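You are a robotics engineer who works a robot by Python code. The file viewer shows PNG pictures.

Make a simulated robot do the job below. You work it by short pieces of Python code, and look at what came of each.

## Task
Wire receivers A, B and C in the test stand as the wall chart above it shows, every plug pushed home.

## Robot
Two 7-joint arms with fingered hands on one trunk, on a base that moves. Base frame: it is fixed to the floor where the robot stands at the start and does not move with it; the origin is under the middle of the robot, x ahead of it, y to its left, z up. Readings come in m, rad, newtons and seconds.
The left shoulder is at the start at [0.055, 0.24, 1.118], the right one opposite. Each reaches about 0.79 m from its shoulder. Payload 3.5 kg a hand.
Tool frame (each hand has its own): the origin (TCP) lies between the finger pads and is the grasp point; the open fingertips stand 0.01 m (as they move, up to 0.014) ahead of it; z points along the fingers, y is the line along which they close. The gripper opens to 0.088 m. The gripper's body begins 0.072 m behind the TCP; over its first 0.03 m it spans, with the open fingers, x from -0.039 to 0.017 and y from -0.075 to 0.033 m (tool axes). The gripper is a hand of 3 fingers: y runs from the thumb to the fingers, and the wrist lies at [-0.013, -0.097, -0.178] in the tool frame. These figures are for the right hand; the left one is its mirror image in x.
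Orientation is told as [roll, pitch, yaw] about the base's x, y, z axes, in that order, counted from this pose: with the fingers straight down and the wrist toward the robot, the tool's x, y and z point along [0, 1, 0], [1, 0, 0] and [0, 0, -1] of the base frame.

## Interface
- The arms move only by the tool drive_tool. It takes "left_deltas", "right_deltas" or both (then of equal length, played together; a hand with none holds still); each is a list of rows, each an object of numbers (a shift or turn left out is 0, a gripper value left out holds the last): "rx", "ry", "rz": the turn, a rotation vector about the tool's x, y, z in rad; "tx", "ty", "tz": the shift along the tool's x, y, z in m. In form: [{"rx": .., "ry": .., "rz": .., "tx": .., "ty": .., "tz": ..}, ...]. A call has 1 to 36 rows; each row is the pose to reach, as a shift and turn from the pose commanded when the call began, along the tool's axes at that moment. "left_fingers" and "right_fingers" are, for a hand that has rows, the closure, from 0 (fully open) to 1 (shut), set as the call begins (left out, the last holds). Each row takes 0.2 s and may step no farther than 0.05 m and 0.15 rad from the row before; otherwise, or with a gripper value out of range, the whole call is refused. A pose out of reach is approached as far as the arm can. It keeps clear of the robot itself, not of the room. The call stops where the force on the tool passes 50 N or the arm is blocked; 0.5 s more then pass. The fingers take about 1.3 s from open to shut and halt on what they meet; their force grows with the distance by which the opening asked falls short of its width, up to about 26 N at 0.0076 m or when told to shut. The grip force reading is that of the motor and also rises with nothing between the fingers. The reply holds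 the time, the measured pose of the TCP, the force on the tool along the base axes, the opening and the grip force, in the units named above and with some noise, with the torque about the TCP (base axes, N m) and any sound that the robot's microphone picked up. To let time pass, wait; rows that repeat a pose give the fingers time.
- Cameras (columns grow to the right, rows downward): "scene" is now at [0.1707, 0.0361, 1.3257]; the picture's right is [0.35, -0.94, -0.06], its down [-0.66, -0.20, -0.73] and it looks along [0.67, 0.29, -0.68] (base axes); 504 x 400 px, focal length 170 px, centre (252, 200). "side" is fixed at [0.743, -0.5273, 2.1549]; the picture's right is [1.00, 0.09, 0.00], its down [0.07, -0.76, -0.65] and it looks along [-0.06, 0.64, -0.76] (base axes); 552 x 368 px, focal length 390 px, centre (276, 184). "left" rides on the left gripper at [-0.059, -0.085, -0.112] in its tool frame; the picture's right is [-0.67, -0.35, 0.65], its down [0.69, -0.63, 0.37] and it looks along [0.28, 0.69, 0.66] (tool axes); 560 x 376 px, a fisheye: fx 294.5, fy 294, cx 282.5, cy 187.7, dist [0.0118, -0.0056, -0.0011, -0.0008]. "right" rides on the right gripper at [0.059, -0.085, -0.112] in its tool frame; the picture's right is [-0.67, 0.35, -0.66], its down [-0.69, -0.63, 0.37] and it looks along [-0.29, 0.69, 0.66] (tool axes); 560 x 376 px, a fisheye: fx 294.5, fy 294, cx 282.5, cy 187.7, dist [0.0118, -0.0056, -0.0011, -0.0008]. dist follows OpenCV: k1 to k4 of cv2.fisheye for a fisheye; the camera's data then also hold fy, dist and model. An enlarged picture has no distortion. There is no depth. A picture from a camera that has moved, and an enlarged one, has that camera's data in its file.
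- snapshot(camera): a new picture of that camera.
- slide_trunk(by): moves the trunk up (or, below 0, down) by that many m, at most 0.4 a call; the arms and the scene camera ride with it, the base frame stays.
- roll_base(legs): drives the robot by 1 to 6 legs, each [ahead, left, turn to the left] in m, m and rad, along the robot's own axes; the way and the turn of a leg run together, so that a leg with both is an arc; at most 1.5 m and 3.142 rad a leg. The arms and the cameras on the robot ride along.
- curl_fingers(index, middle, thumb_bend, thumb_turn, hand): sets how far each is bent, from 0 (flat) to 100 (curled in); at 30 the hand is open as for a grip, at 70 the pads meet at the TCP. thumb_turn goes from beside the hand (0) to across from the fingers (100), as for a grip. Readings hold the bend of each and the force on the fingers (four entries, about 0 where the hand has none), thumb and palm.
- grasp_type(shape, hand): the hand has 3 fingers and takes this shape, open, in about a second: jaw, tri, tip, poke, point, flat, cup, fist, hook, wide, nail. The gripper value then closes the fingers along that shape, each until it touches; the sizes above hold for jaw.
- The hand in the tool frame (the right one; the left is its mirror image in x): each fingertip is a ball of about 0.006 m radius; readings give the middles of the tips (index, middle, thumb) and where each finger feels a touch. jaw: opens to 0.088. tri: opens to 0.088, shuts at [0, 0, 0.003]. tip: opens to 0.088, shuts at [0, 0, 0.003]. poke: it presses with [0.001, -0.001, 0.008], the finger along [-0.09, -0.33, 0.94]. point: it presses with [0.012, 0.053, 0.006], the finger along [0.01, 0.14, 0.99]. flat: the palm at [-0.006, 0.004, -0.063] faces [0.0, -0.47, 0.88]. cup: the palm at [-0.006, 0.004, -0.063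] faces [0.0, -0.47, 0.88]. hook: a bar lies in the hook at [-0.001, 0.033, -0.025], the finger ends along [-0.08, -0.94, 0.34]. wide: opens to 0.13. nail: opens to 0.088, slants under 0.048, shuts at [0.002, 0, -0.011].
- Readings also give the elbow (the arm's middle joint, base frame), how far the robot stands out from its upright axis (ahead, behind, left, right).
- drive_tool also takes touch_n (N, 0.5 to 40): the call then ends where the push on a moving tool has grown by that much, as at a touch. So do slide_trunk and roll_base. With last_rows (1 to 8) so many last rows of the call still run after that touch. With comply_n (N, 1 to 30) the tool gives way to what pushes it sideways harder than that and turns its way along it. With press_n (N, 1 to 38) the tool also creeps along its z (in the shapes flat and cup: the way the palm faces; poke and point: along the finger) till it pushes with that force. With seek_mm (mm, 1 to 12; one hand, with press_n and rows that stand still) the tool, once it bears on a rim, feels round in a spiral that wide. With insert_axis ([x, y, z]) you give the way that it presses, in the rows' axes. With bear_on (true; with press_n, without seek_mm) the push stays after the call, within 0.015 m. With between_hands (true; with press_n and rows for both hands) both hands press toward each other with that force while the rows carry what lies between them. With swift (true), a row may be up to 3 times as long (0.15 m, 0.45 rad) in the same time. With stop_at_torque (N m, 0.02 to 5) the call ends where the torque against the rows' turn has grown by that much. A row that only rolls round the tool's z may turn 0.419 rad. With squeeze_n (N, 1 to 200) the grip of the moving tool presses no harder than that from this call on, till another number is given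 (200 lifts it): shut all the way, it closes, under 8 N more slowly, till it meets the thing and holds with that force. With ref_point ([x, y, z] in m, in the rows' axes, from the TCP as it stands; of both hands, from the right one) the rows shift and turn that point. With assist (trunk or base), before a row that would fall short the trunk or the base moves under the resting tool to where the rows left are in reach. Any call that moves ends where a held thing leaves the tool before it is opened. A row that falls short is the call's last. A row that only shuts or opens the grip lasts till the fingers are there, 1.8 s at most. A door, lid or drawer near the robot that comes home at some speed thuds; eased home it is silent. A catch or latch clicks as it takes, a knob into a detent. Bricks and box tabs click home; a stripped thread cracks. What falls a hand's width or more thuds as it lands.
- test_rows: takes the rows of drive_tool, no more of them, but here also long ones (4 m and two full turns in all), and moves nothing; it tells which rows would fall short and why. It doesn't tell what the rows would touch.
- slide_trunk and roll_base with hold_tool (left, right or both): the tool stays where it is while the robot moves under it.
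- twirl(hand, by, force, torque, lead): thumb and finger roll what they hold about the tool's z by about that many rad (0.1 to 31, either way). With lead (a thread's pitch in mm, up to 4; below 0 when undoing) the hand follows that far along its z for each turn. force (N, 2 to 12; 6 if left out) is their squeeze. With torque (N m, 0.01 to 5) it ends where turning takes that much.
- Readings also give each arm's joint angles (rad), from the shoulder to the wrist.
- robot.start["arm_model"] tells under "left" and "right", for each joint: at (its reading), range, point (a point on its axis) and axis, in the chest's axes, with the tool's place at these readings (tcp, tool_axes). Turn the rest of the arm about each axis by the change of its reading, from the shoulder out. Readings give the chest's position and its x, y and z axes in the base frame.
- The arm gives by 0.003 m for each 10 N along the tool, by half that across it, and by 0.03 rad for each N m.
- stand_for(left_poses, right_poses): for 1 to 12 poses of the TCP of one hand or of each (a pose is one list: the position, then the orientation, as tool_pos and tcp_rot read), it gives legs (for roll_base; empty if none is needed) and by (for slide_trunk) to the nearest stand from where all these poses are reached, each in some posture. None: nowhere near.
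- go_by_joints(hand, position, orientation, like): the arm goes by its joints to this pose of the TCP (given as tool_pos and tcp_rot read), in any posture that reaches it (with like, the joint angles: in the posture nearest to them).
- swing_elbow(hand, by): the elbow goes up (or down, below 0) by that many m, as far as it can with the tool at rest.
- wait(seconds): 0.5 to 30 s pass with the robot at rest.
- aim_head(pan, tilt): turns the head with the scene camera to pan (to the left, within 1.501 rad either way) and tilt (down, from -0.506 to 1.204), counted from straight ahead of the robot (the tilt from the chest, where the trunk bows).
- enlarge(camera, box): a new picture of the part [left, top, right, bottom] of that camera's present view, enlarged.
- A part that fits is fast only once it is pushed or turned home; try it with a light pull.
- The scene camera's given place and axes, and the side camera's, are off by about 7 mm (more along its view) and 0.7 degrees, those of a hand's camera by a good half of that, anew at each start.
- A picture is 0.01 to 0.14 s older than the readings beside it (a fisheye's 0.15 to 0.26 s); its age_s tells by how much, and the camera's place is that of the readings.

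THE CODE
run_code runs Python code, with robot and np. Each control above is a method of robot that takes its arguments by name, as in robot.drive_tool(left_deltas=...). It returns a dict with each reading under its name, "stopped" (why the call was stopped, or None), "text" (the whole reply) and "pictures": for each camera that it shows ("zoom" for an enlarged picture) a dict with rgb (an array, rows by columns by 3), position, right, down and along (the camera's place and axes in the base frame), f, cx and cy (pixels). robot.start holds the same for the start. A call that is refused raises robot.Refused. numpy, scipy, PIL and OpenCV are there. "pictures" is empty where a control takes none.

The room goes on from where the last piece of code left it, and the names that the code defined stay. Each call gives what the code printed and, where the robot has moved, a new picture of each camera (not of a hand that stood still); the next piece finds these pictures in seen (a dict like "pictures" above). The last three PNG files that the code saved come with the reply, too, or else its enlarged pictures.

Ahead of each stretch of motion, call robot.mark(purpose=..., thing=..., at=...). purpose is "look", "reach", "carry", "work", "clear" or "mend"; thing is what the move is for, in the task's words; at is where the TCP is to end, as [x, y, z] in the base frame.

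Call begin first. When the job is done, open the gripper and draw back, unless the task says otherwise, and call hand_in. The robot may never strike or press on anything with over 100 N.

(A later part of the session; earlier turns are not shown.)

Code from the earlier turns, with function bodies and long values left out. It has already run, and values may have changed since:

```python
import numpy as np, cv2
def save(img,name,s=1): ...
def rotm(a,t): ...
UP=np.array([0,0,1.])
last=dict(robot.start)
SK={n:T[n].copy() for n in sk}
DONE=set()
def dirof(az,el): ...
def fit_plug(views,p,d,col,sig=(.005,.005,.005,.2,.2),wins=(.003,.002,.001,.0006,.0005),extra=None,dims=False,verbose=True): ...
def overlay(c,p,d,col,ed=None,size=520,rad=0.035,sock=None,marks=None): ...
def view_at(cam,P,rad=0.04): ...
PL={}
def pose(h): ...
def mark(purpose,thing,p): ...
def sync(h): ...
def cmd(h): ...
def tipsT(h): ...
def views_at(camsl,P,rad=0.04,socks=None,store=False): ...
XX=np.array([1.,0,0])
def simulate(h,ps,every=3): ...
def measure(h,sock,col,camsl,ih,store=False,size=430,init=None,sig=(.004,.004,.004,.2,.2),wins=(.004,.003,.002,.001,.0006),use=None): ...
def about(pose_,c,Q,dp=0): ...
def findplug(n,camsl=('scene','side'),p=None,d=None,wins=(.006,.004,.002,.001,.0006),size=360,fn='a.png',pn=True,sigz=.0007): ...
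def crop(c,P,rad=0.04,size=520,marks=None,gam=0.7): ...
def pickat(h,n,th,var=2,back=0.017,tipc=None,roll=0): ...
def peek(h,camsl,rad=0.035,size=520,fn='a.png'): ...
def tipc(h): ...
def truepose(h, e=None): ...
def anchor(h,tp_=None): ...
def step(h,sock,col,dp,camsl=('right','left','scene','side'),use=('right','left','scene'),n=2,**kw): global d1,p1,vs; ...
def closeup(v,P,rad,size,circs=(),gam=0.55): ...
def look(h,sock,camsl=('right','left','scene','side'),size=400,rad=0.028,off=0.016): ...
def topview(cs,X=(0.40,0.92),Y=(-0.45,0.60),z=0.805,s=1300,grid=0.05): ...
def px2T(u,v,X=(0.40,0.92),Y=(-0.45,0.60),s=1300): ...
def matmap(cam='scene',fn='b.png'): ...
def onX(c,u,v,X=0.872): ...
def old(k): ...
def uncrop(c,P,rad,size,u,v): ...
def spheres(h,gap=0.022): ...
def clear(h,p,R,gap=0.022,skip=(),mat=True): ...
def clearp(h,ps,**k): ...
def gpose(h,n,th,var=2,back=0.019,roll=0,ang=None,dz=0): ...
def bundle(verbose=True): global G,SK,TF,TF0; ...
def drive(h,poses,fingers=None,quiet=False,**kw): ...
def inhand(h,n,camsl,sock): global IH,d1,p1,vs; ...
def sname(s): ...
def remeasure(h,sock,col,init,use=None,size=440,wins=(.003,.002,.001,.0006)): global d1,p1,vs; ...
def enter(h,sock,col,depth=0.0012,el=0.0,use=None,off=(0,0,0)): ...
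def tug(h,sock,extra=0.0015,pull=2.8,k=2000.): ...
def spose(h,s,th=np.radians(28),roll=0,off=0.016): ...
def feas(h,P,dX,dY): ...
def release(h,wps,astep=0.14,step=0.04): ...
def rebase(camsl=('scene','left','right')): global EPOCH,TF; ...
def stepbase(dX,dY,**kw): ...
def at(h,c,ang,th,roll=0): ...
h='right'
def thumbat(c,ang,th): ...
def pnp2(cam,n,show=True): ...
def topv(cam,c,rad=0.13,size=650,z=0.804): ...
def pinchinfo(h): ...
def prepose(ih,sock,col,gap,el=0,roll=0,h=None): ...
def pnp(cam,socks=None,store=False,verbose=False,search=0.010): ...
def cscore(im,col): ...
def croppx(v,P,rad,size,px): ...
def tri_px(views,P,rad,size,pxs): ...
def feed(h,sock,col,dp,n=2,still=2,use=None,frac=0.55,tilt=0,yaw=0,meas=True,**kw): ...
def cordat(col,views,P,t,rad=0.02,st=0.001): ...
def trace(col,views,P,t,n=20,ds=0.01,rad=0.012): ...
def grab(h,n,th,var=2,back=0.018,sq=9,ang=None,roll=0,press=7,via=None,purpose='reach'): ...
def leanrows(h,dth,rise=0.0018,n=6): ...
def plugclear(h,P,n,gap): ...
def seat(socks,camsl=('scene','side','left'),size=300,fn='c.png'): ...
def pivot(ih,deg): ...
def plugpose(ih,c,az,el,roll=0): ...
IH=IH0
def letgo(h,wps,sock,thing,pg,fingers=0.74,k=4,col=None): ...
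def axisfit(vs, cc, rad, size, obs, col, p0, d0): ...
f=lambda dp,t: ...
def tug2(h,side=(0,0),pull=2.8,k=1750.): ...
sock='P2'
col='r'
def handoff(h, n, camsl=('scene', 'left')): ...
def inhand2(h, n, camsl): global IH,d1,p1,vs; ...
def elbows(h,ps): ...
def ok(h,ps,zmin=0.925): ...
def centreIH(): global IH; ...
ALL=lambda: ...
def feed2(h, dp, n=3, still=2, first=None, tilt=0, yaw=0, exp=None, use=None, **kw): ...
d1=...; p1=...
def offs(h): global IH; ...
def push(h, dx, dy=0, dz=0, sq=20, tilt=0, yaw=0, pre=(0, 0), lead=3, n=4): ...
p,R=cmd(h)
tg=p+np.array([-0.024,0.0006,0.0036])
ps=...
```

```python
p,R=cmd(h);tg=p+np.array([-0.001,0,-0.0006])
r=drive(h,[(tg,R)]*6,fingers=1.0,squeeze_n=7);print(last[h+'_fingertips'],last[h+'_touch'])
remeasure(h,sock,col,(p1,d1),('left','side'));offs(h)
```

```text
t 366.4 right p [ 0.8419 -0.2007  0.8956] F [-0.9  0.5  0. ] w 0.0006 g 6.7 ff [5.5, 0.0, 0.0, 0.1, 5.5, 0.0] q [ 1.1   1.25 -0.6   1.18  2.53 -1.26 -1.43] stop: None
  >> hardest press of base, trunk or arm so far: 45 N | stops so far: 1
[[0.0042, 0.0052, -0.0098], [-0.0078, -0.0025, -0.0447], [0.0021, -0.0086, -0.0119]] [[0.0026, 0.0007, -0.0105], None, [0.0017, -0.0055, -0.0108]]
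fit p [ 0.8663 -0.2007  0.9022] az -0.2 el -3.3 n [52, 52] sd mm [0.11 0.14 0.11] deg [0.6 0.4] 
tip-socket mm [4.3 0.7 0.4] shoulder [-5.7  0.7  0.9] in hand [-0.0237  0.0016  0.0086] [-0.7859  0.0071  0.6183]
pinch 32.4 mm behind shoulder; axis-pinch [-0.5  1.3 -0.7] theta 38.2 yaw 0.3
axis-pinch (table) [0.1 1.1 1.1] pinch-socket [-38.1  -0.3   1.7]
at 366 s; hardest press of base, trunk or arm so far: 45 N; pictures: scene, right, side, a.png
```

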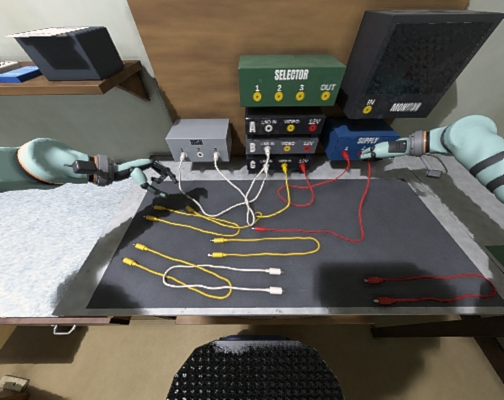

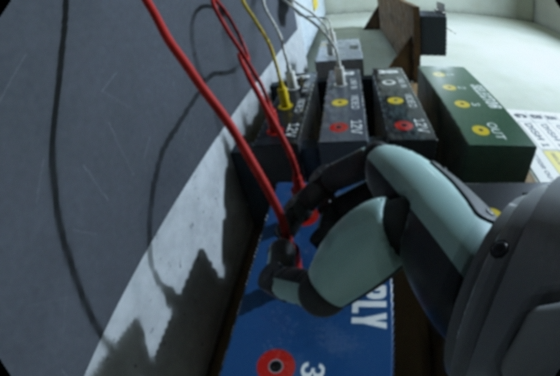

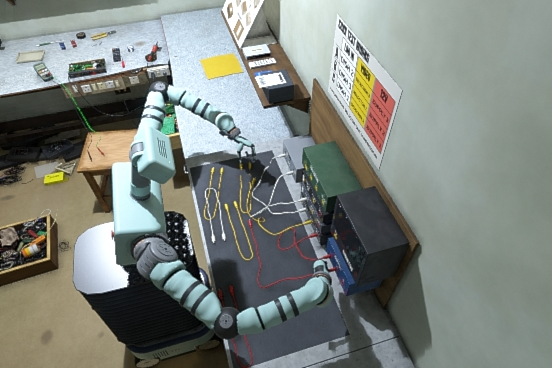

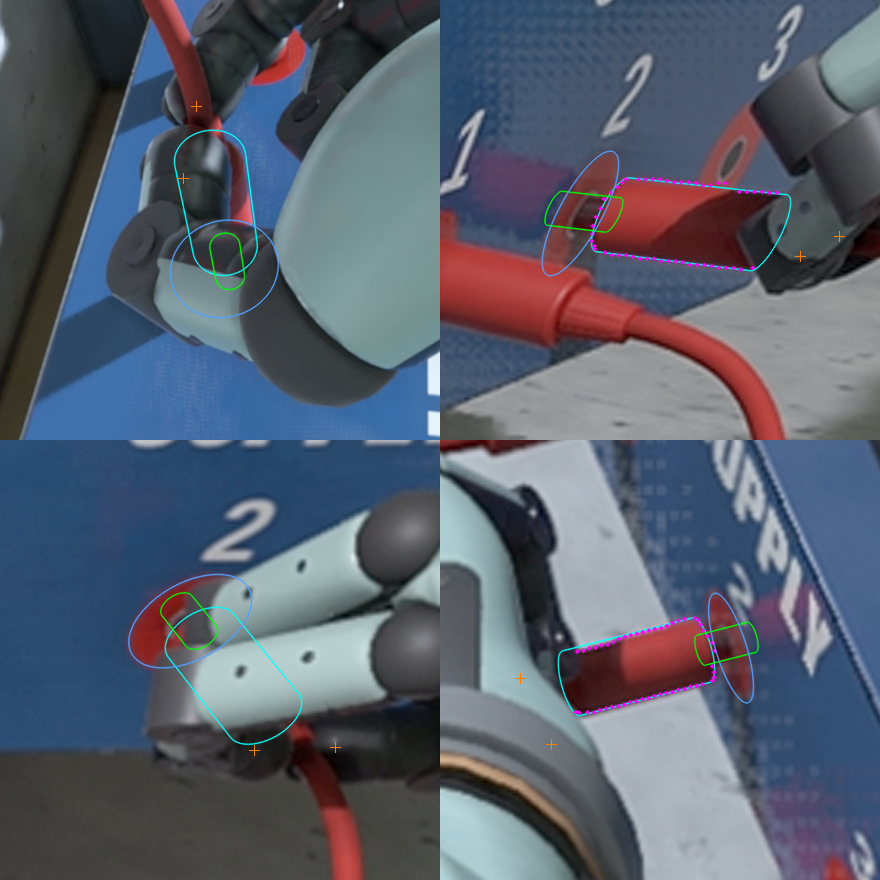

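```python
mark('work','red lead plug into SUPPLY 2',cmd(h)[0]+XX*0.008)
F0=[0.5]
r=feed2(h,[0.013,0.0003,0.0],n=6,still=1,use=('left','side'));offs(h)
```

```text
clear (np.float64(0.015501684190899739), 'idxPIP', 'P1')
t 368.1 right p [ 0.8482 -0.1994  0.8955] F [-20.2   1.8   0.5] w 0.003 g 6.6 ff [19.1, 0.1, 0.0, 0.0, 11.2, 0.1] q [ 1.13  1.21 -0.61  1.12  2.52 -1.29 -1.44] stop: None
  >> hardest press of base, trunk or arm so far: 45 N | stops so far: 1
[[0.0034, 0.005, -0.0101], [-0.0075, -0.0024, -0.0495], [0.0038, -0.0089, -0.0123]] [[0.0017, 0.0015, -0.008], None, [0.002, -0.0051, -0.0109]]
fit p [ 0.8685 -0.2006  0.9024] az -1.0 el -5.2 n [43, 41] sd mm [0.13 0.17 0.12] deg [0.9 0.6] 
tip-socket mm [6.4 0.8 0.3] shoulder [-3.5  0.9  1.2] in hand [-0.0207  0.0005  0.0059] [-0.7672 -0.0143  0.6412]
pinch 29.5 mm behind shoulder; axis-pinch [-1.   1.2 -1.2] theta 39.9 yaw -1.0
axis-pinch (table) [0.2 0.9 1.7] pinch-socket [-33.1   0.5   2.1]
at 368 s; hardest press of base, trunk or arm so far: 45 N; pictures: scene, right, side, a.png
```

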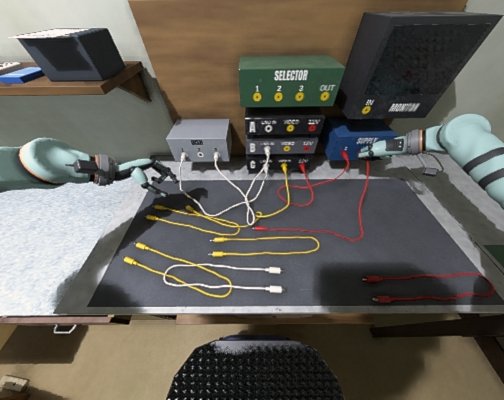

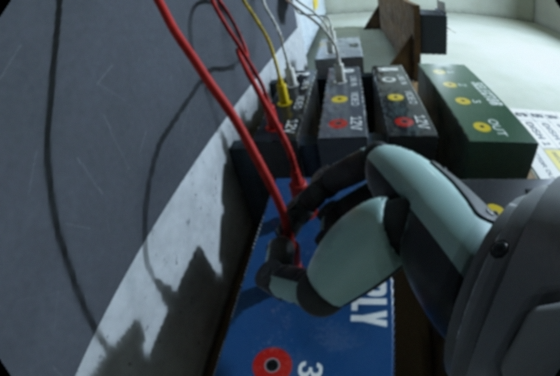

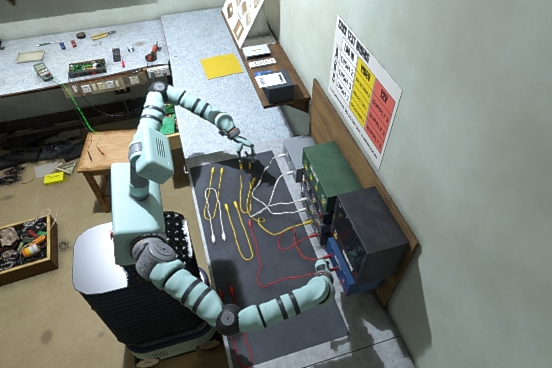

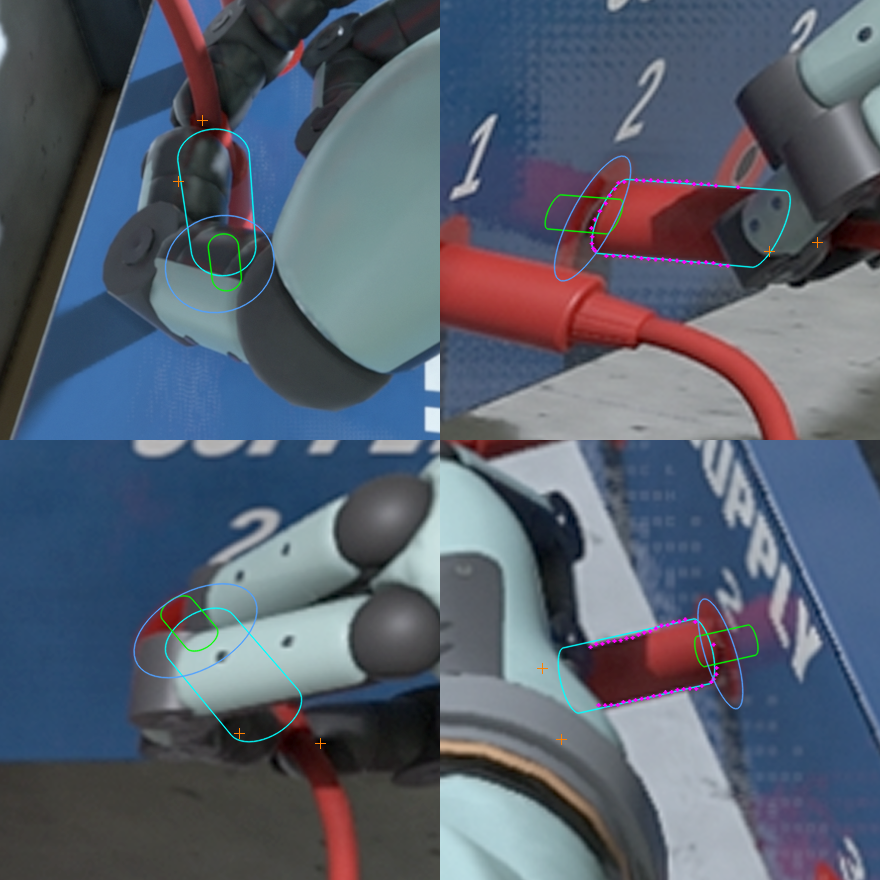

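```python
r=feed2(h,[0.0035,0.0,-0.001],n=3,still=1,use=('left','side'),exp=-0.003);offs(h)
```

```text
clear (np.float64(0.014432610031125177), 'midPIP', 'sup')
t 368.9 right p [ 0.8496 -0.1996  0.8946] F [-24.8   2.6  -0.7] w 0.0035 g 7.5 ff [24.7, 0.1, 0.1, 0.1, 11.8, 0.0] q [ 1.14  1.2  -0.61  1.1   2.52 -1.3  -1.44] stop: None
  >> heard: snap | hardest press of base, trunk or arm so far: 45 N | stops so far: 1
[[0.0034, 0.005, -0.0101], [-0.0075, -0.0024, -0.0495], [0.0038, -0.0089, -0.0123]] [[0.0012, 0.0016, -0.0085], None, [0.0034, -0.0055, -0.0103]]
fit p [ 0.8733 -0.2008  0.9021] az -0.6 el -4.2 n [46, 48] sd mm [0.12 0.21 0.12] deg [0.9 0.5] 
tip-socket mm [11.2  0.6  0.1] shoulder [1.3 0.7 0.8] in hand [-0.0237  0.0006  0.0074] [-0.7753 -0.0033  0.6316]
pinch 31.5 mm behind shoulder; axis-pinch [-0.9  1.1 -1. ] theta 39.1 yaw -0.5
axis-pinch (table) [0.1 0.9 1.5] pinch-socket [-30.3   0.1   1.6]
at 369 s; hardest press of base, trunk or arm so far: 45 N; pictures: scene, side, a.png
```

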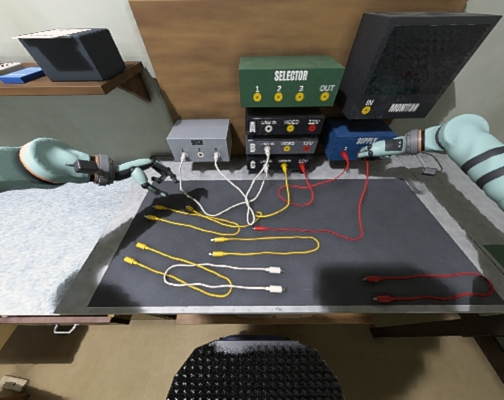

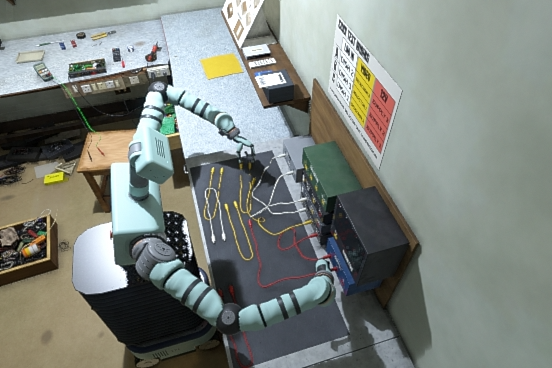

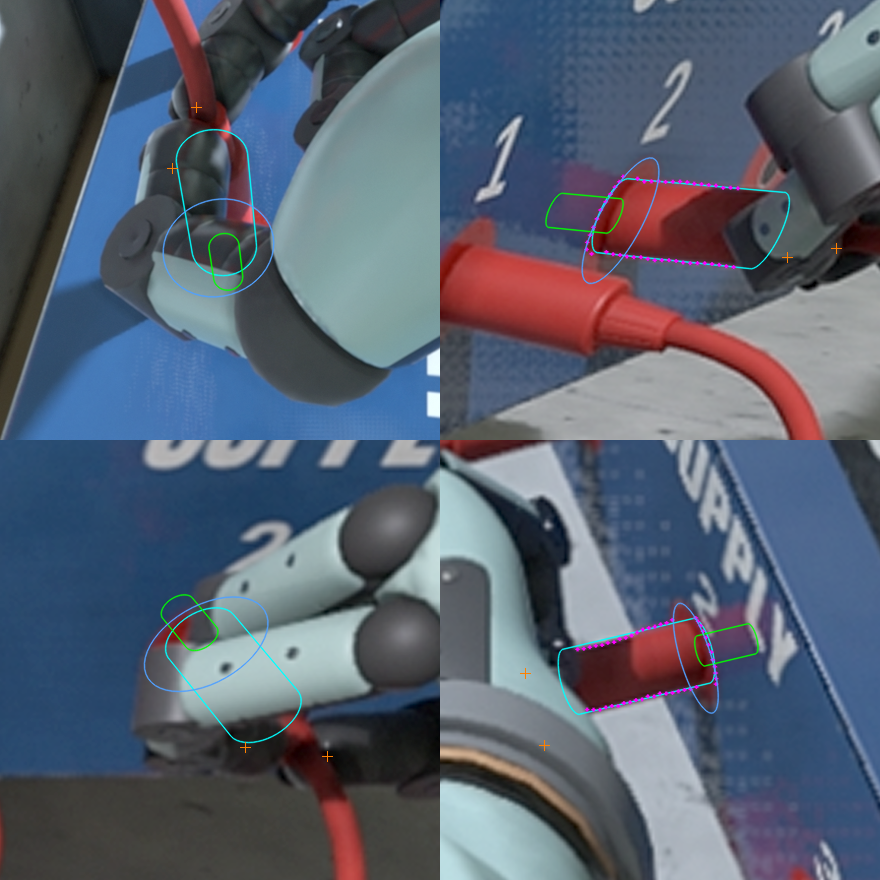

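```python
p1,d1,vs=measure(h,sock,col,['left','side'],None,init=(SK[sock]+[-0.002,0.0007,0.001],d1),wins=(.001,.0006),size=500)
cc=SK[sock]-XX*0.008
save(np.hstack([crop(v,cc,0.02,600,gam=0.6) for v in vs]+[crop(v,SK['P1']-XX*0.008,0.02,600,gam=0.6) for v in views_at(['left'],SK['P1'],0.03)]),'b.png')
```

```text
fit p [ 0.8721 -0.2007  0.9021] az -0.7 el -4.2 n [31, 38] sd mm [0.2  0.2  0.14] deg [1.  0.7] 
tip-socket mm [10.1  0.7  0.1] shoulder [0.1 0.8 0.9] in hand [-0.0228  0.0007  0.0067] [-0.7757 -0.0057  0.6311]
at 369 s; hardest press of base, trunk or arm so far: 45 N; pictures: a.png, b.png
```

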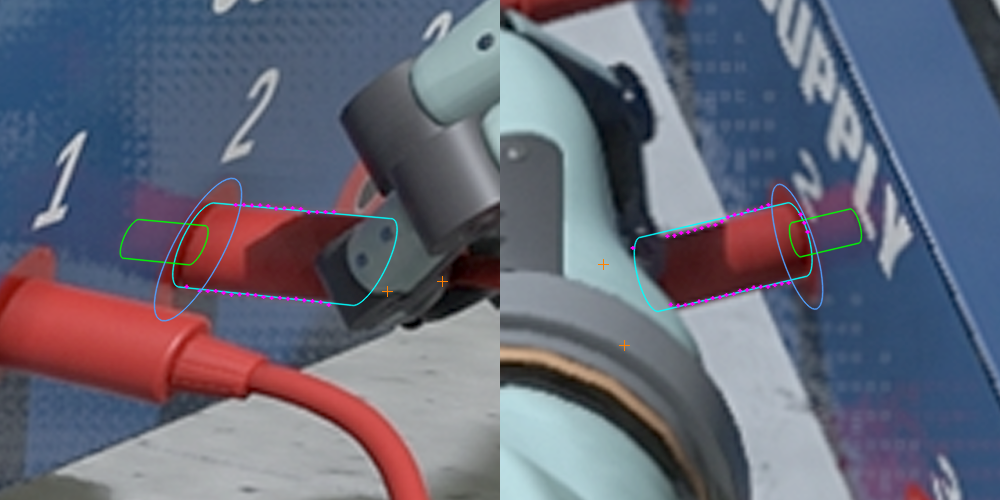

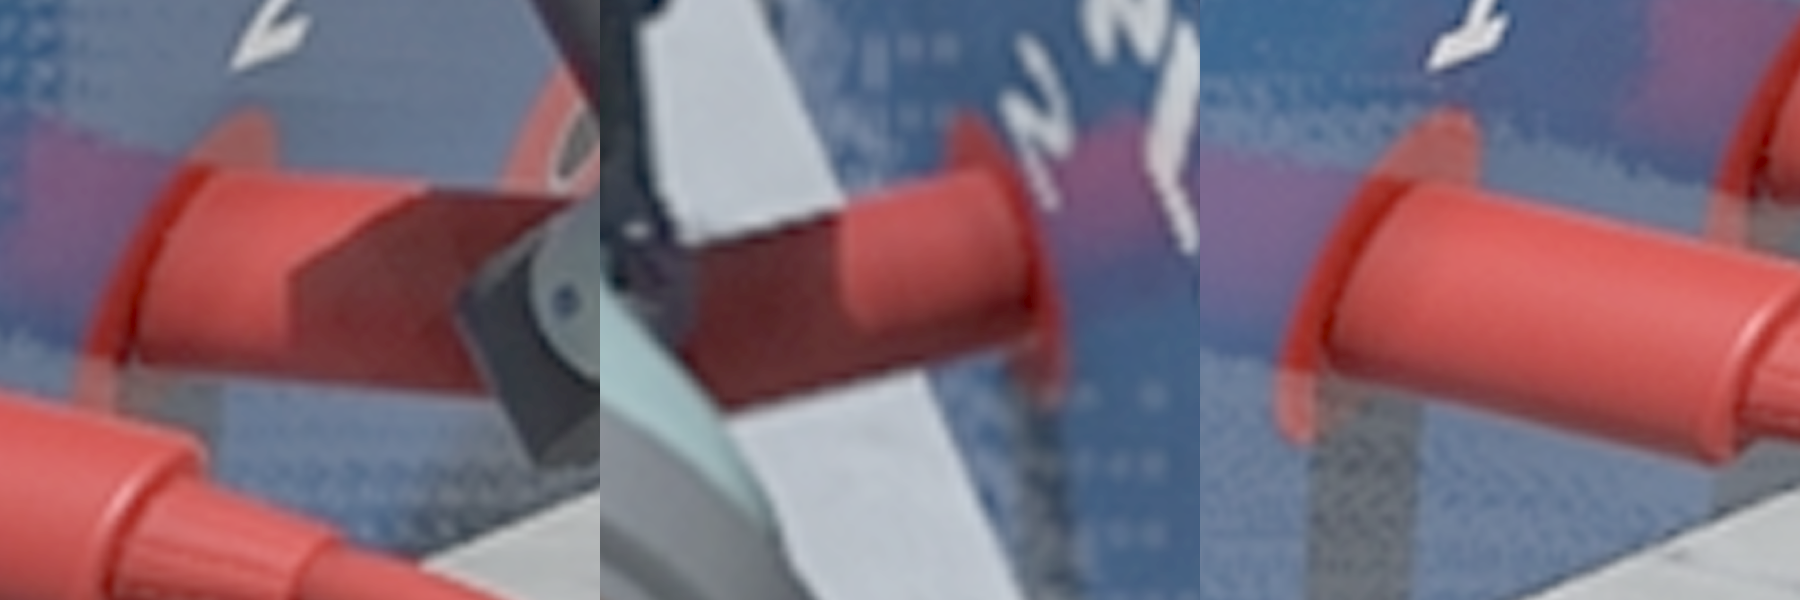

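```python
print(tug2(h,(0.0,-0.001),pull=2.5,k=2100));print(last[h+'_fingertips'],last[h+'_touch'])
p1,d1,vs=measure(h,sock,col,['left','side'],None,init=(SK[sock],XX),wins=(.002,.001,.0006),size=400)
m=matmap('scene')
```

```text
t 370.4 right p [ 0.8447 -0.1998  0.8922] F [ 2.  -0.6 -0.2] w 0.0002 g 7.0 ff [4.5, 0.0, 0.0, 0.0, 4.2, 0.1] q [ 1.1   1.23 -0.59  1.16  2.52 -1.27 -1.43] stop: None
  >> hardest press of base, trunk or arm so far: 45 N | stops so far: 1
[ 2.0437 -0.5684 -0.2   ]
[[0.0031, 0.0047, -0.01], [-0.0082, -0.002, -0.048], [0.0013, -0.009, -0.0109]] [[0.0024, 0.0008, -0.0114], None, [0.0004, -0.0045, -0.0121]]
fit p [ 0.8734 -0.2006  0.9019] az 1.1 el -0.3 n [52, 54] sd mm [0.1  0.19 0.11] deg [0.8 0.5] 
tip-socket mm [11.4  1.1  0.6] shoulder [1.4 0.9 0.6] in hand [-0.0291  0.0015  0.0085] [-0.8145  0.0394  0.5788]
at 370 s; hardest press of base, trunk or arm so far: 45 N; pictures: scene, right, side, a.png, b.png
```

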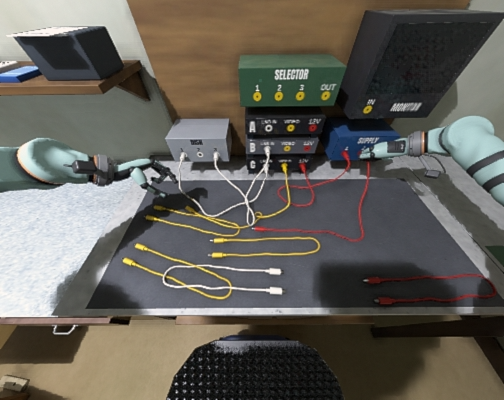

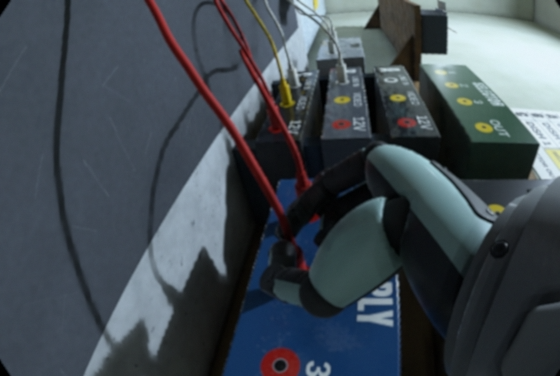

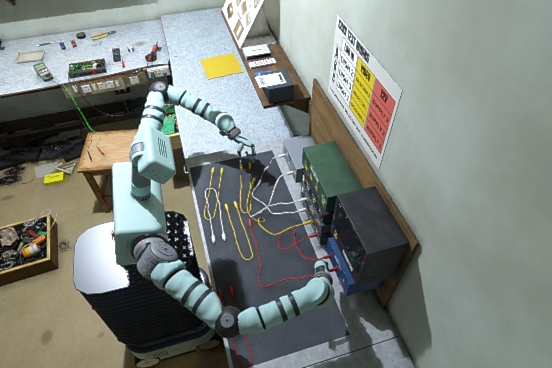

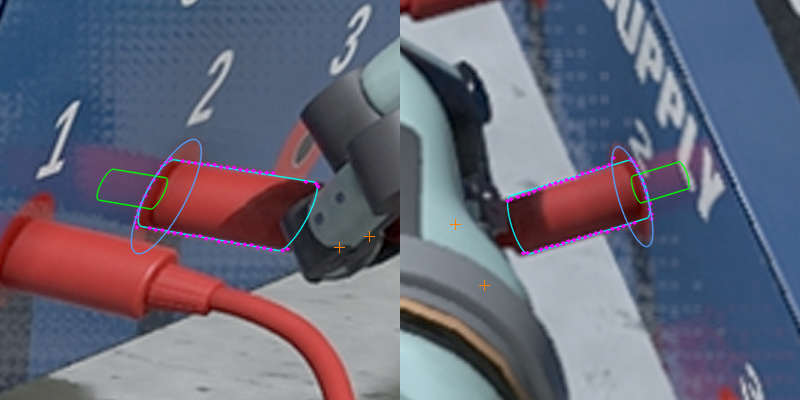

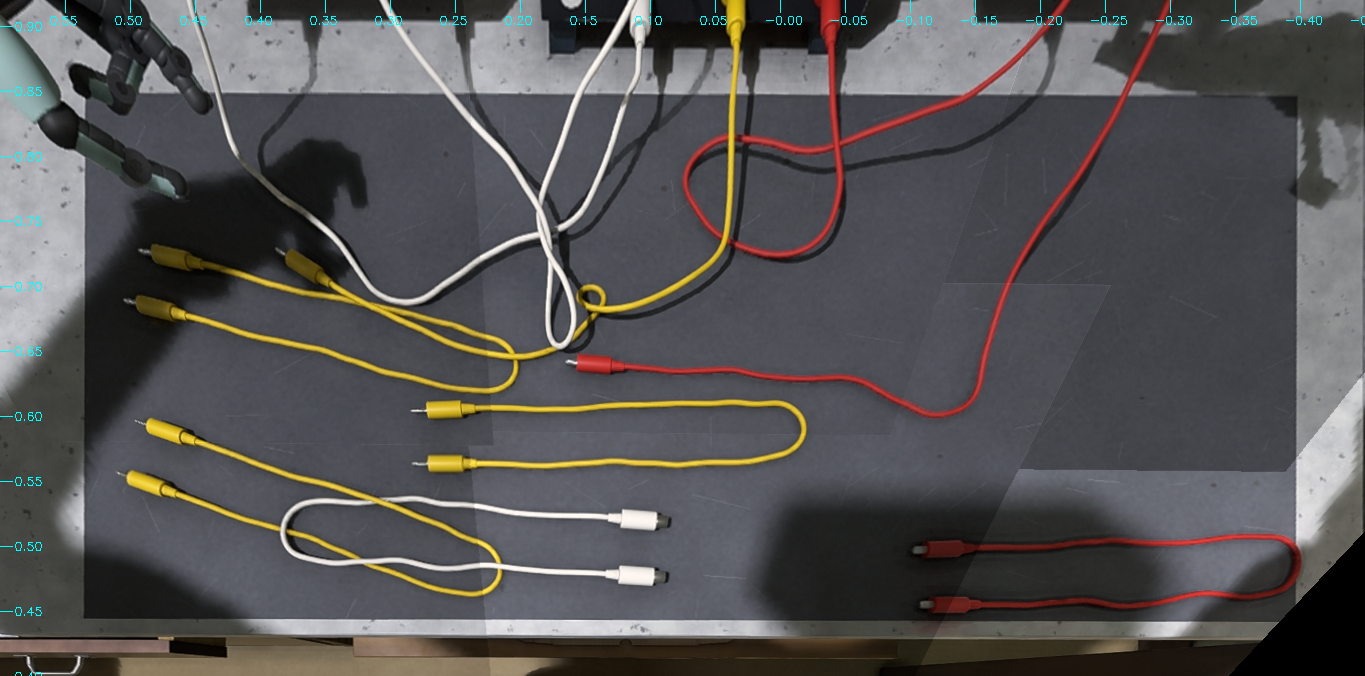

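```python
DONE.add('P2');n_='r1a'
findplug(n_,('scene','side','left'),p=[0.641,0.157],d=dirof(np.radians(86),0))
TH=np.radians(20)
pg,Rg=gpose(h,n_,TH,2,0.018);dd=PL[n_][1].copy();dd[2]=0
hov=(pg-dd*0.012+[-0.002,0,0.018],Rg)
wps=[at(h,[0.74,-0.12,0.95],np.radians(25),np.radians(24)),(pg-dd*0.04+[0,0,0.07],Rg),hov]
ps=release(h,wps);print(len(ps));clearp(h,ps[2:],gap=0.02,skip=('P2',));print(ok(h,ps+[(pg,Rg)]));simulate(h,ps)
save(np.hstack([topv(c,[0.65,0.14],0.06,480,z=0.806) for c in('scene','left','side')]),'b.png')
```

```text
fit p [0.6402 0.157  0.8075] az 85.6 el 0.2 n [56, 56, 54] sd mm [0.08 0.09 0.15] deg [0.3 0.5] 
18
clearance 25.5 mm idxDIP-P1 row 0/16
elbow lowest [ 0.568 -0.148  0.953] row 18 end [ 0.57 -0.15  0.95] ikerr 0.000
True
    [ 0.843 -0.201  0.894] [ 1.1   1.23 -0.59  1.17  2.51 -1.26 -1.43] 0.0 [ 0.46 -0.32  1.  ]
    [ 0.818 -0.19   0.926] [ 1.11  1.32 -0.59  1.29  2.56 -1.32 -1.34] 0.0 [ 0.45 -0.33  1.02]
    [ 0.758 -0.13   0.938] [ 1.25  1.33 -0.69  1.46  2.66 -1.63 -1.21] 0.0 [ 0.46 -0.33  1.04]
    [ 0.713 -0.053  0.919] [ 1.32  1.2  -0.76  1.58  2.73 -1.8  -1.22] 0.0 [ 0.49 -0.3   1.03]
    [0.673 0.029 0.892] [ 1.39  1.   -0.87  1.62  2.77 -1.94 -1.26] 0.0 [ 0.53 -0.26  1.01]
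    [0.636 0.107 0.859] [ 1.46  0.74 -0.98  1.57  2.78 -2.06 -1.31] 0.0 [ 0.57 -0.18  0.99]
    [0.636 0.132 0.815] [ 1.4   0.63 -1.    1.5   2.65 -2.03 -1.36] 0.0 [ 0.57 -0.16  0.96]
min margin 0.06
at 370 s; hardest press of base, trunk or arm so far: 45 N; pictures: scene, side, a.png, b.png
```

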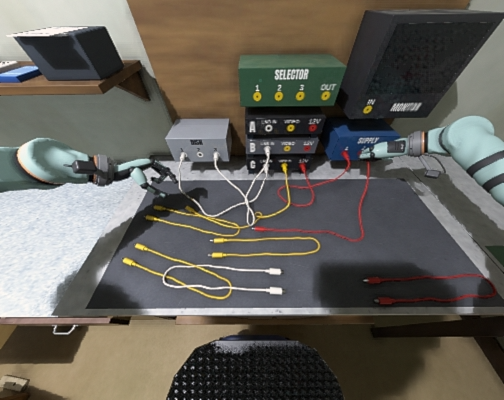

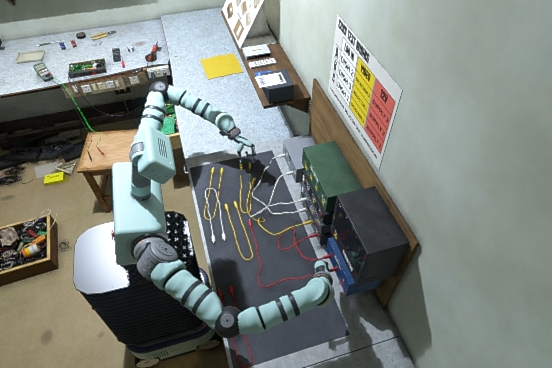

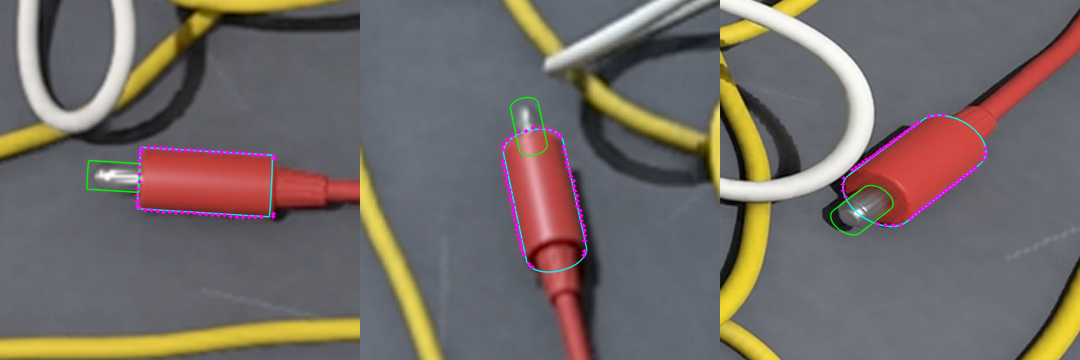

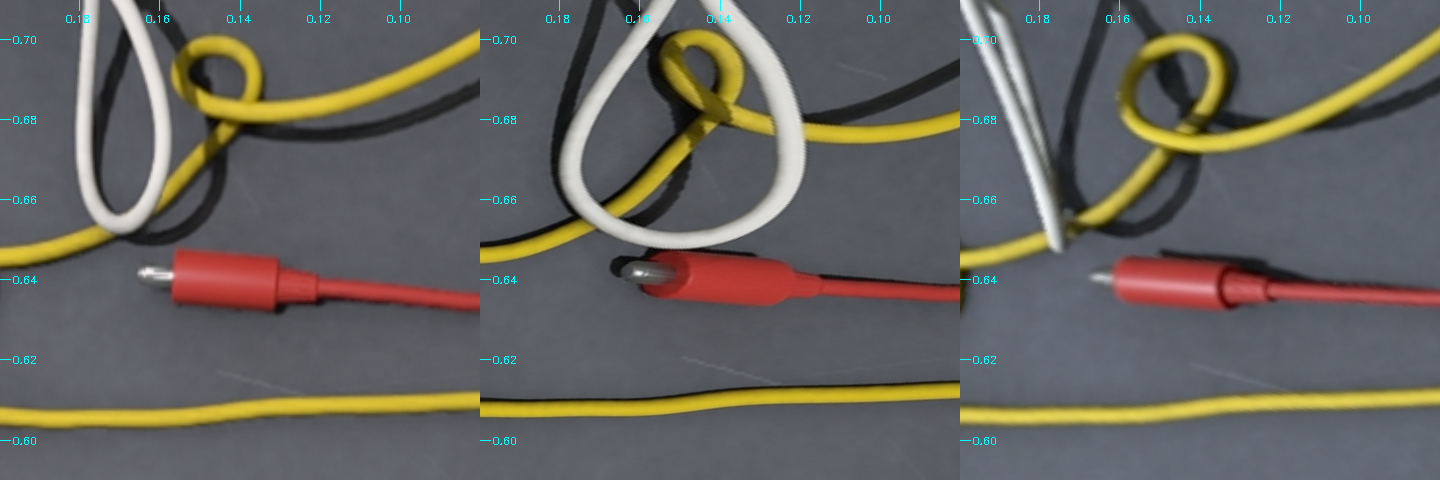

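```python
ang=np.radians(82)
pg,Rg=gpose(h,n_,TH,2,0.018,0,ang);hov=(pg-dd*0.012+[-0.002,0,0.018],Rg)
wps=[at(h,[0.74,-0.12,0.95],np.radians(25),np.radians(24)),(pg-dd*0.04+[0,0,0.07],Rg),hov]
r=letgo(h,wps,'P2','red lead plug',pg,fingers=0.8);print(last[h+'_elbow'])
e,im=handoff(h,n_,('scene','left','side'));save(im,'b.png')
peek(h,[h,'scene','left'],rad=0.045)
```

```text
clearance 25.8 mm idxDIP-P1 row 0/15
elbow lowest [ 0.566 -0.167  0.962] row 16 end [ 0.57 -0.17  0.96] ikerr 0.000
t 372.3 right p [ 0.8166 -0.1875  0.9255] F [-0.2 -1.   0.2] w 0.0188 g 0.0 ff [0.0, 0.0, 0.1, 0.0, 0.0, 0.1] q [ 1.13  1.33 -0.62  1.29  2.57 -1.32 -1.35] stop: None
  >> hardest press of base, trunk or arm so far: 45 N | stops so far: 1
elbow lowest [ 0.565 -0.167  0.965] row 13 end [ 0.56 -0.17  0.96] ikerr 0.000
t 376.3 right p [0.6341 0.1318 0.8149] F [ 0.5 -0.  -0.3] w 0.0188 g 0.0 ff [0.0, 0.0, 0.0, 0.0, 0.0, 0.0] q [ 1.38  0.66 -0.99  1.55  2.62 -1.96 -1.34] stop: None
  >> hardest press of base, trunk or arm so far: 45 N | stops so far: 1
[0.5848, 0.0753, 0.9659]
fit p [0.6403 0.1568 0.8075] az 85.3 el -0.2 n [40, 54, 23] sd mm [0.1  0.11 0.18] deg [0.3 0.5] 
fit p [0.6458 0.1543 0.8072] az 85.5 el -0.1 n [10] sd mm [0.75 1.26 0.01] deg [2.3 0.6] 
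true-reading mm [-5.6  2.5  0.3] deg -0.3 reading-cmd [-2.1 -0.5 -0. ]
at 376 s; hardest press of base, trunk or arm so far: 45 N; pictures: scene, right, side, b.png, a.png
```

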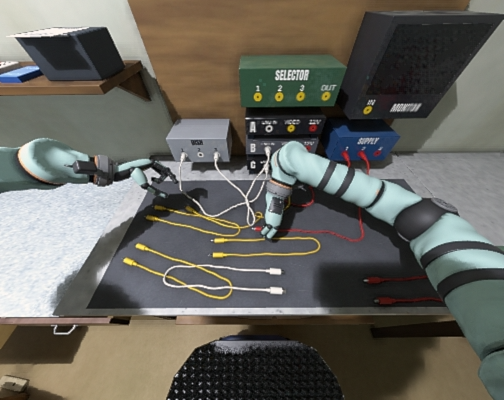

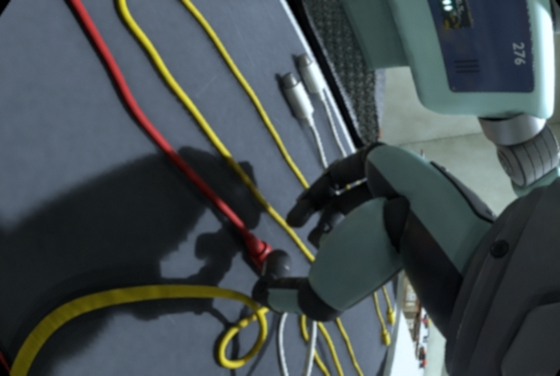

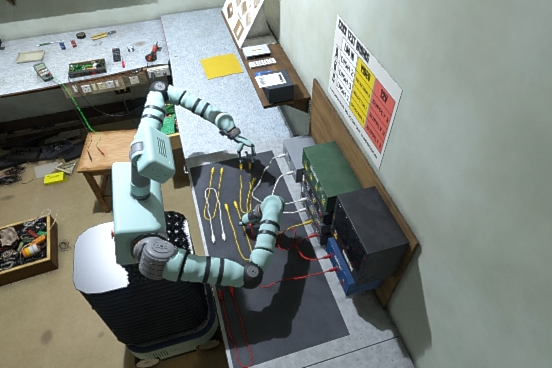

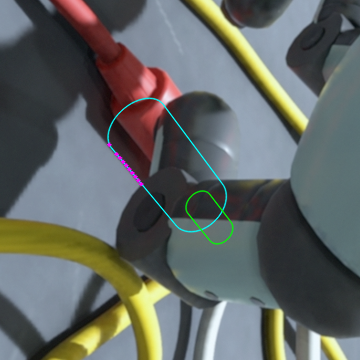

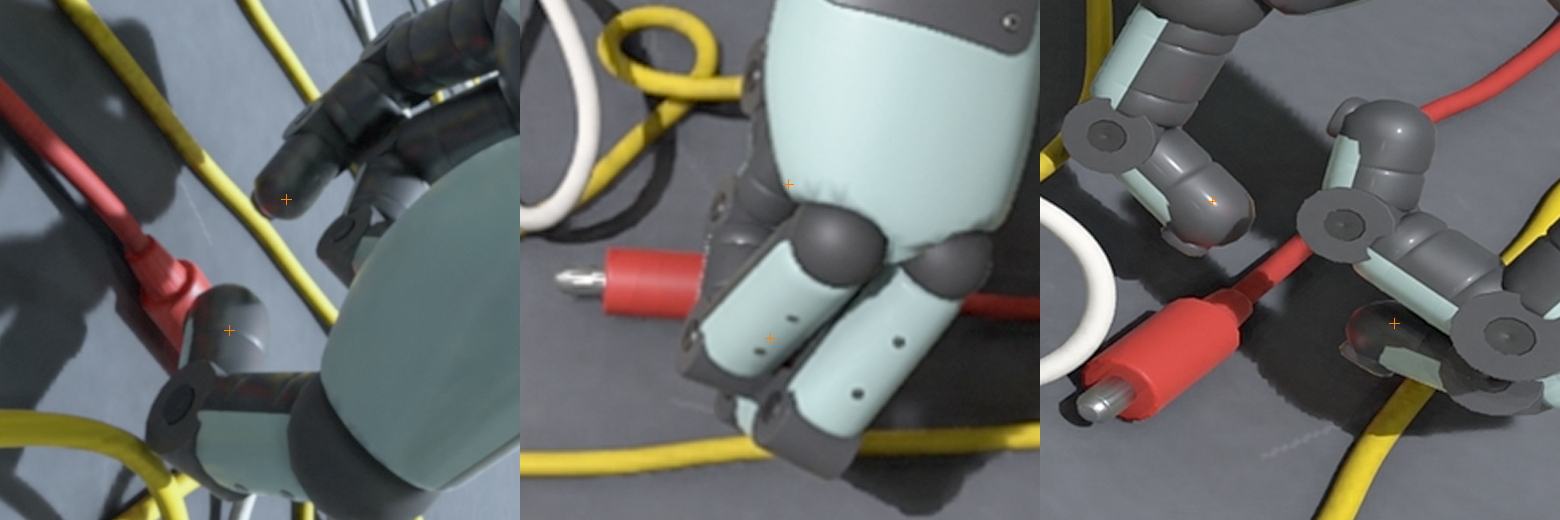

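```python
sock='BP'
pm,Rm=pose(h);pc_,Rc_=cmd(h);anchor(h,(0.6*pm+0.4*pc_,Rm))
PL[n_]=(PL[n_][0]+[-0.0012,0,0],PL[n_][1])
pg,Rg=gpose(h,n_,TH,2,0.018,0,ang)
sep=grab(h,n_,TH,back=0.018,ang=ang,sq=6,press=3,via=[(pg-dd*0.011+[0,0,0.004],Rg),(pg+[0,0,0.0025],Rg)]);print(last[h+'_elbow'])
def inhand3(h,n,camsl):
    # plug from the standing cameras and the hand camera together (hand pose from the readings)
    global p1,d1,vs,IH
    p0,d0=PL[n];v=view_at(h,p0-0.01*d0,0.045);pt,Rt=pose(h);vs=views_at(camsl,p0-0.01*d0,0.045)
    pa,da,eda=fit_plug(vs,p0,d0,n[0],sig=(.003,.003,.003,.15,.15),wins=(.003,.002,.001,.0006))
    p1,d1,ed=fit_plug([v],pa,da,n[0],sig=(.0015,.0015,.0015,.03,.03),wins=(.002,.001,.0006));IH=(Rt.T@(p1-pt),Rt.T@d1);print('IH',IH)
    o=[overlay(w,pa,da,n[0],e_,size=400,rad=0.035,marks=tipsT(h)[[0,2]]) for w,e_ in zip(vs,eda)]
    save(np.hstack([overlay(v,p1,d1,n[0],ed[0],size=400,rad=0.035,marks=tipsT(h)[[0,2]])]+o),'a.png');PL[n]=(pa,da)
inhand3(h,n_,['scene','left']);pinchinfo(h)
```

```text
elbow lowest [ 0.564 -0.154  0.952] row 3 end [ 0.56 -0.15  0.95] ikerr 0.000
  >> hardest press of base, trunk or arm so far: 45 N | stops so far: 1
t 378.1 right p [0.6393 0.1449 0.7974] F [-0.7 -0.3  4. ] w 0.0186 g 0.0 ff [2.0, 0.1, 0.1, 0.0, 1.5, 0.0] q [ 1.37  0.61 -0.99  1.49  2.58 -1.96 -1.37] stop: stopped in row 4 (right hand): the force on the tool changed by as much as was asked; the commanded pose now lies on the row's line, as far along as the tool got
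t 379.6 right p [0.6389 0.145  0.7972] F [-0.5 -0.4  2.8] w 0.0087 g 4.0 ff [4.6, 0.0, 0.0, 0.0, 2.5, 0.0] q [ 1.37  0.61 -0.99  1.49  2.58 -1.96 -1.37] stop: None
  >> hardest press of base, trunk or arm so far: 45 N | stops so far: 1
[[ 0.0027  0.0091 -0.0111]
 [ 0.001  -0.0111 -0.0122]] [[0.0044, 0.0049, -0.0069], None, [0.0011, -0.0072, -0.0108]]
tip separation 20.3
[0.5802, 0.085, 0.9516]
fit p [0.6399 0.1559 0.8076] az 86.6 el 2.8 n [15, 48] sd mm [0.1  0.15 0.22] deg [0.4 1.2] 
fit p [0.6392 0.1543 0.8063] az 85.5 el 1.5 n [36] sd mm [0.53 0.89 0.5 ] deg [1.1 1.1] 
IH (array([-0.0118,  0.001 , -0.0053]), array([-0.9452,  0.0615,  0.3207]))
pinch 15.1 mm behind shoulder; axis-pinch [0.6 1.1 1.5] theta 18.7 yaw 3.5
at 380 s; hardest press of base, trunk or arm so far: 45 N; pictures: scene, right, side, a.png
```

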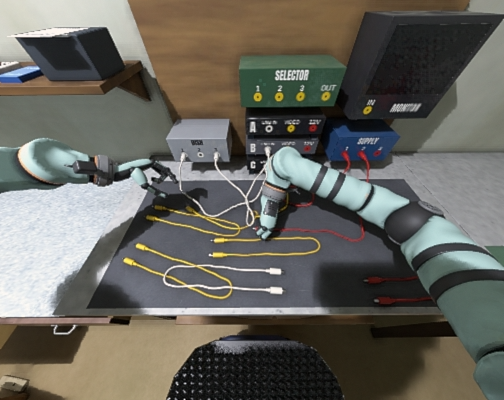

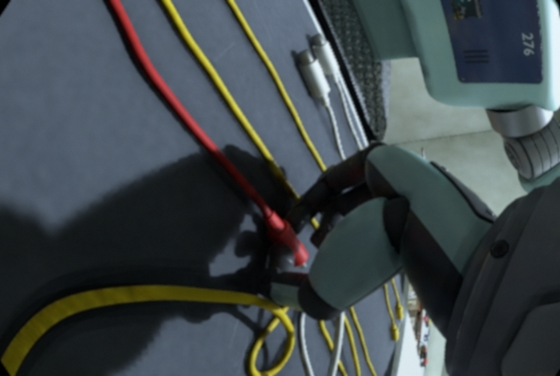

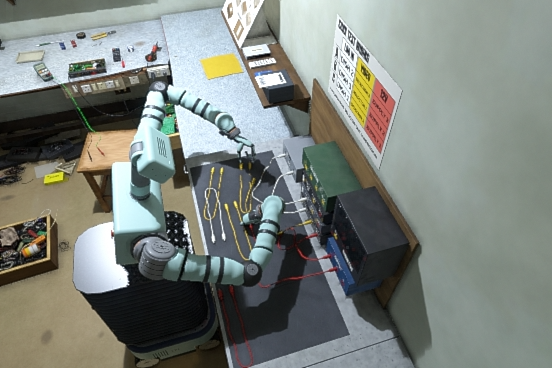

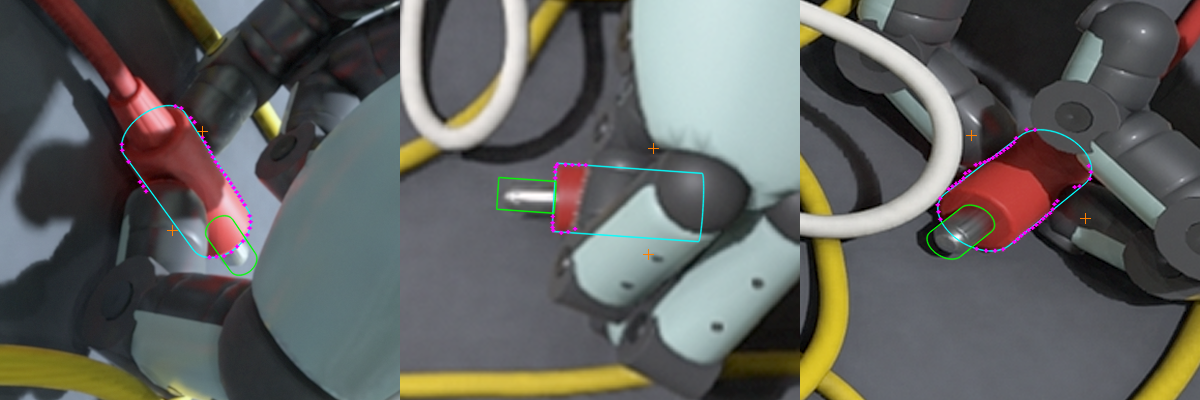

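```python
mark('carry','red lead plug to receiver B 12V',prepose(IH,sock,col,0.01)[0])
p,R=cmd(h)
r=drive(h,[(p+np.array([0,-0.004,0.007])*s,R) for s in(0.2,0.6,1,1,1)],fingers=1.0,squeeze_n=9)
print(last[h+'_fingertips'],last[h+'_touch'])
pt,Rt=pose(h);PL[n_]=(pt+Rt@IH[0],Rt@IH[1]);inhand3(h,n_,['scene','left']);pinchinfo(h)
```

```text
t 380.6 right p [0.6387 0.1377 0.8032] F [ 0.3 -0.5 -0.6] w 0.007 g 4.4 ff [2.9, 0.0, 0.0, 0.0, 3.1, 0.0] q [ 1.37  0.63 -0.99  1.5   2.59 -1.96 -1.36] stop: None
  >> hardest press of base, trunk or arm so far: 45 N | stops so far: 1
[[0.0031, 0.0075, -0.0105], [-0.0066, -0.002, -0.0472], [0.001, -0.0111, -0.0122]] [[0.0016, 0.0042, -0.0097], None, [0.0026, -0.0071, -0.0114]]
fit p [0.6405 0.1515 0.8127] az 83.8 el 1.9 n [19, 49] sd mm [0.13 0.13 0.35] deg [0.5 1. ] 
fit p [0.6414 0.1518 0.8129] az 84.0 el 1.7 n [23] sd mm [0.64 1.15 0.63] deg [1.3 1.3] 
IH (array([-0.0168, -0.0007, -0.0042]), array([-0.947 ,  0.0343,  0.3193]))
pinch 20.1 mm behind shoulder; axis-pinch [0.3 0.4 0.7] theta 18.6 yaw 2.0
at 381 s; hardest press of base, trunk or arm so far: 45 N; pictures: scene, right, side, a.png
```

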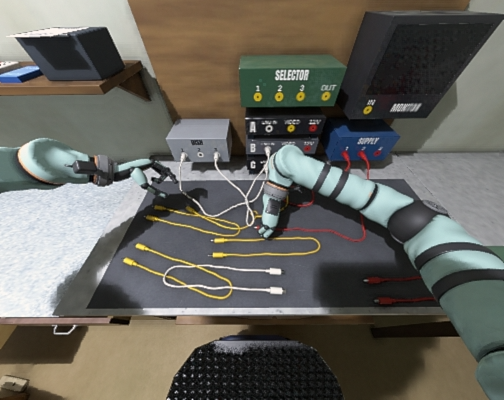

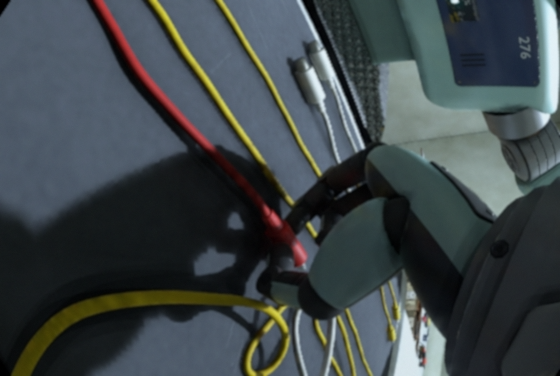

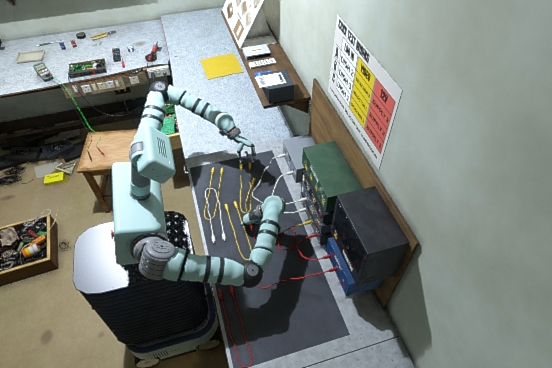

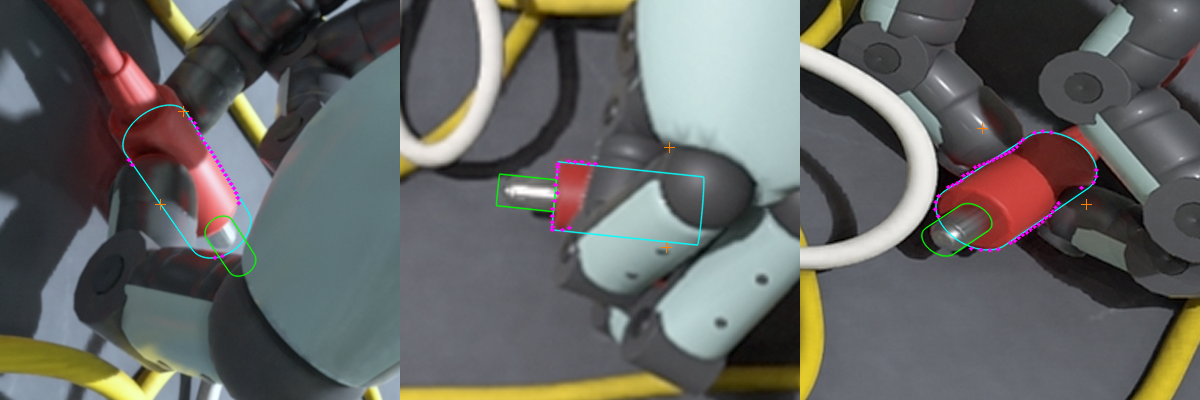

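```python
p,R=cmd(h)
r=drive(h,[(p+np.array([0,-0.003,0.003])*s,R) for s in(0.3,0.7,1,1)],fingers=1.0,squeeze_n=10)
print(last[h+'_fingertips'],last[h+'_touch'])
pt,Rt=pose(h);PL[n_]=(pt+Rt@(IH[0]+[0.003,0,0]),Rt@IH[1]);inhand3(h,n_,['scene','left']);pinchinfo(h)
```

```text
t 381.5 right p [0.6387 0.1382 0.8044] F [ 1.   0.1 -0.3] w 0.0067 g 4.4 ff [4.1, 0.0, 0.1, 0.0, 4.1, 0.0] q [ 1.38  0.63 -0.99  1.51  2.6  -1.96 -1.36] stop: None
  >> hardest press of base, trunk or arm so far: 45 N | stops so far: 1
[[0.0031, 0.0075, -0.0105], [-0.0066, -0.002, -0.0472], [0.001, -0.0111, -0.0122]] [[0.0035, 0.0038, -0.0087], None, [0.0025, -0.0071, -0.0105]]
fit p [0.641  0.149  0.8153] az 83.7 el 2.1 n [15, 48] sd mm [0.12 0.14 0.24] deg [0.5 1.1] 
fit p [0.6404 0.1489 0.8158] az 83.5 el 1.8 n [10] sd mm [0.67 1.19 0.83] deg [1.5 1.4] 
IH (array([-0.0141, -0.0002, -0.0069]), array([-0.9482,  0.0265,  0.3165]))
pinch 16.8 mm behind shoulder; axis-pinch [-0.3  1.2 -0.9] theta 18.5 yaw 1.5
at 382 s; hardest press of base, trunk or arm so far: 45 N; pictures: scene, side, a.png
```

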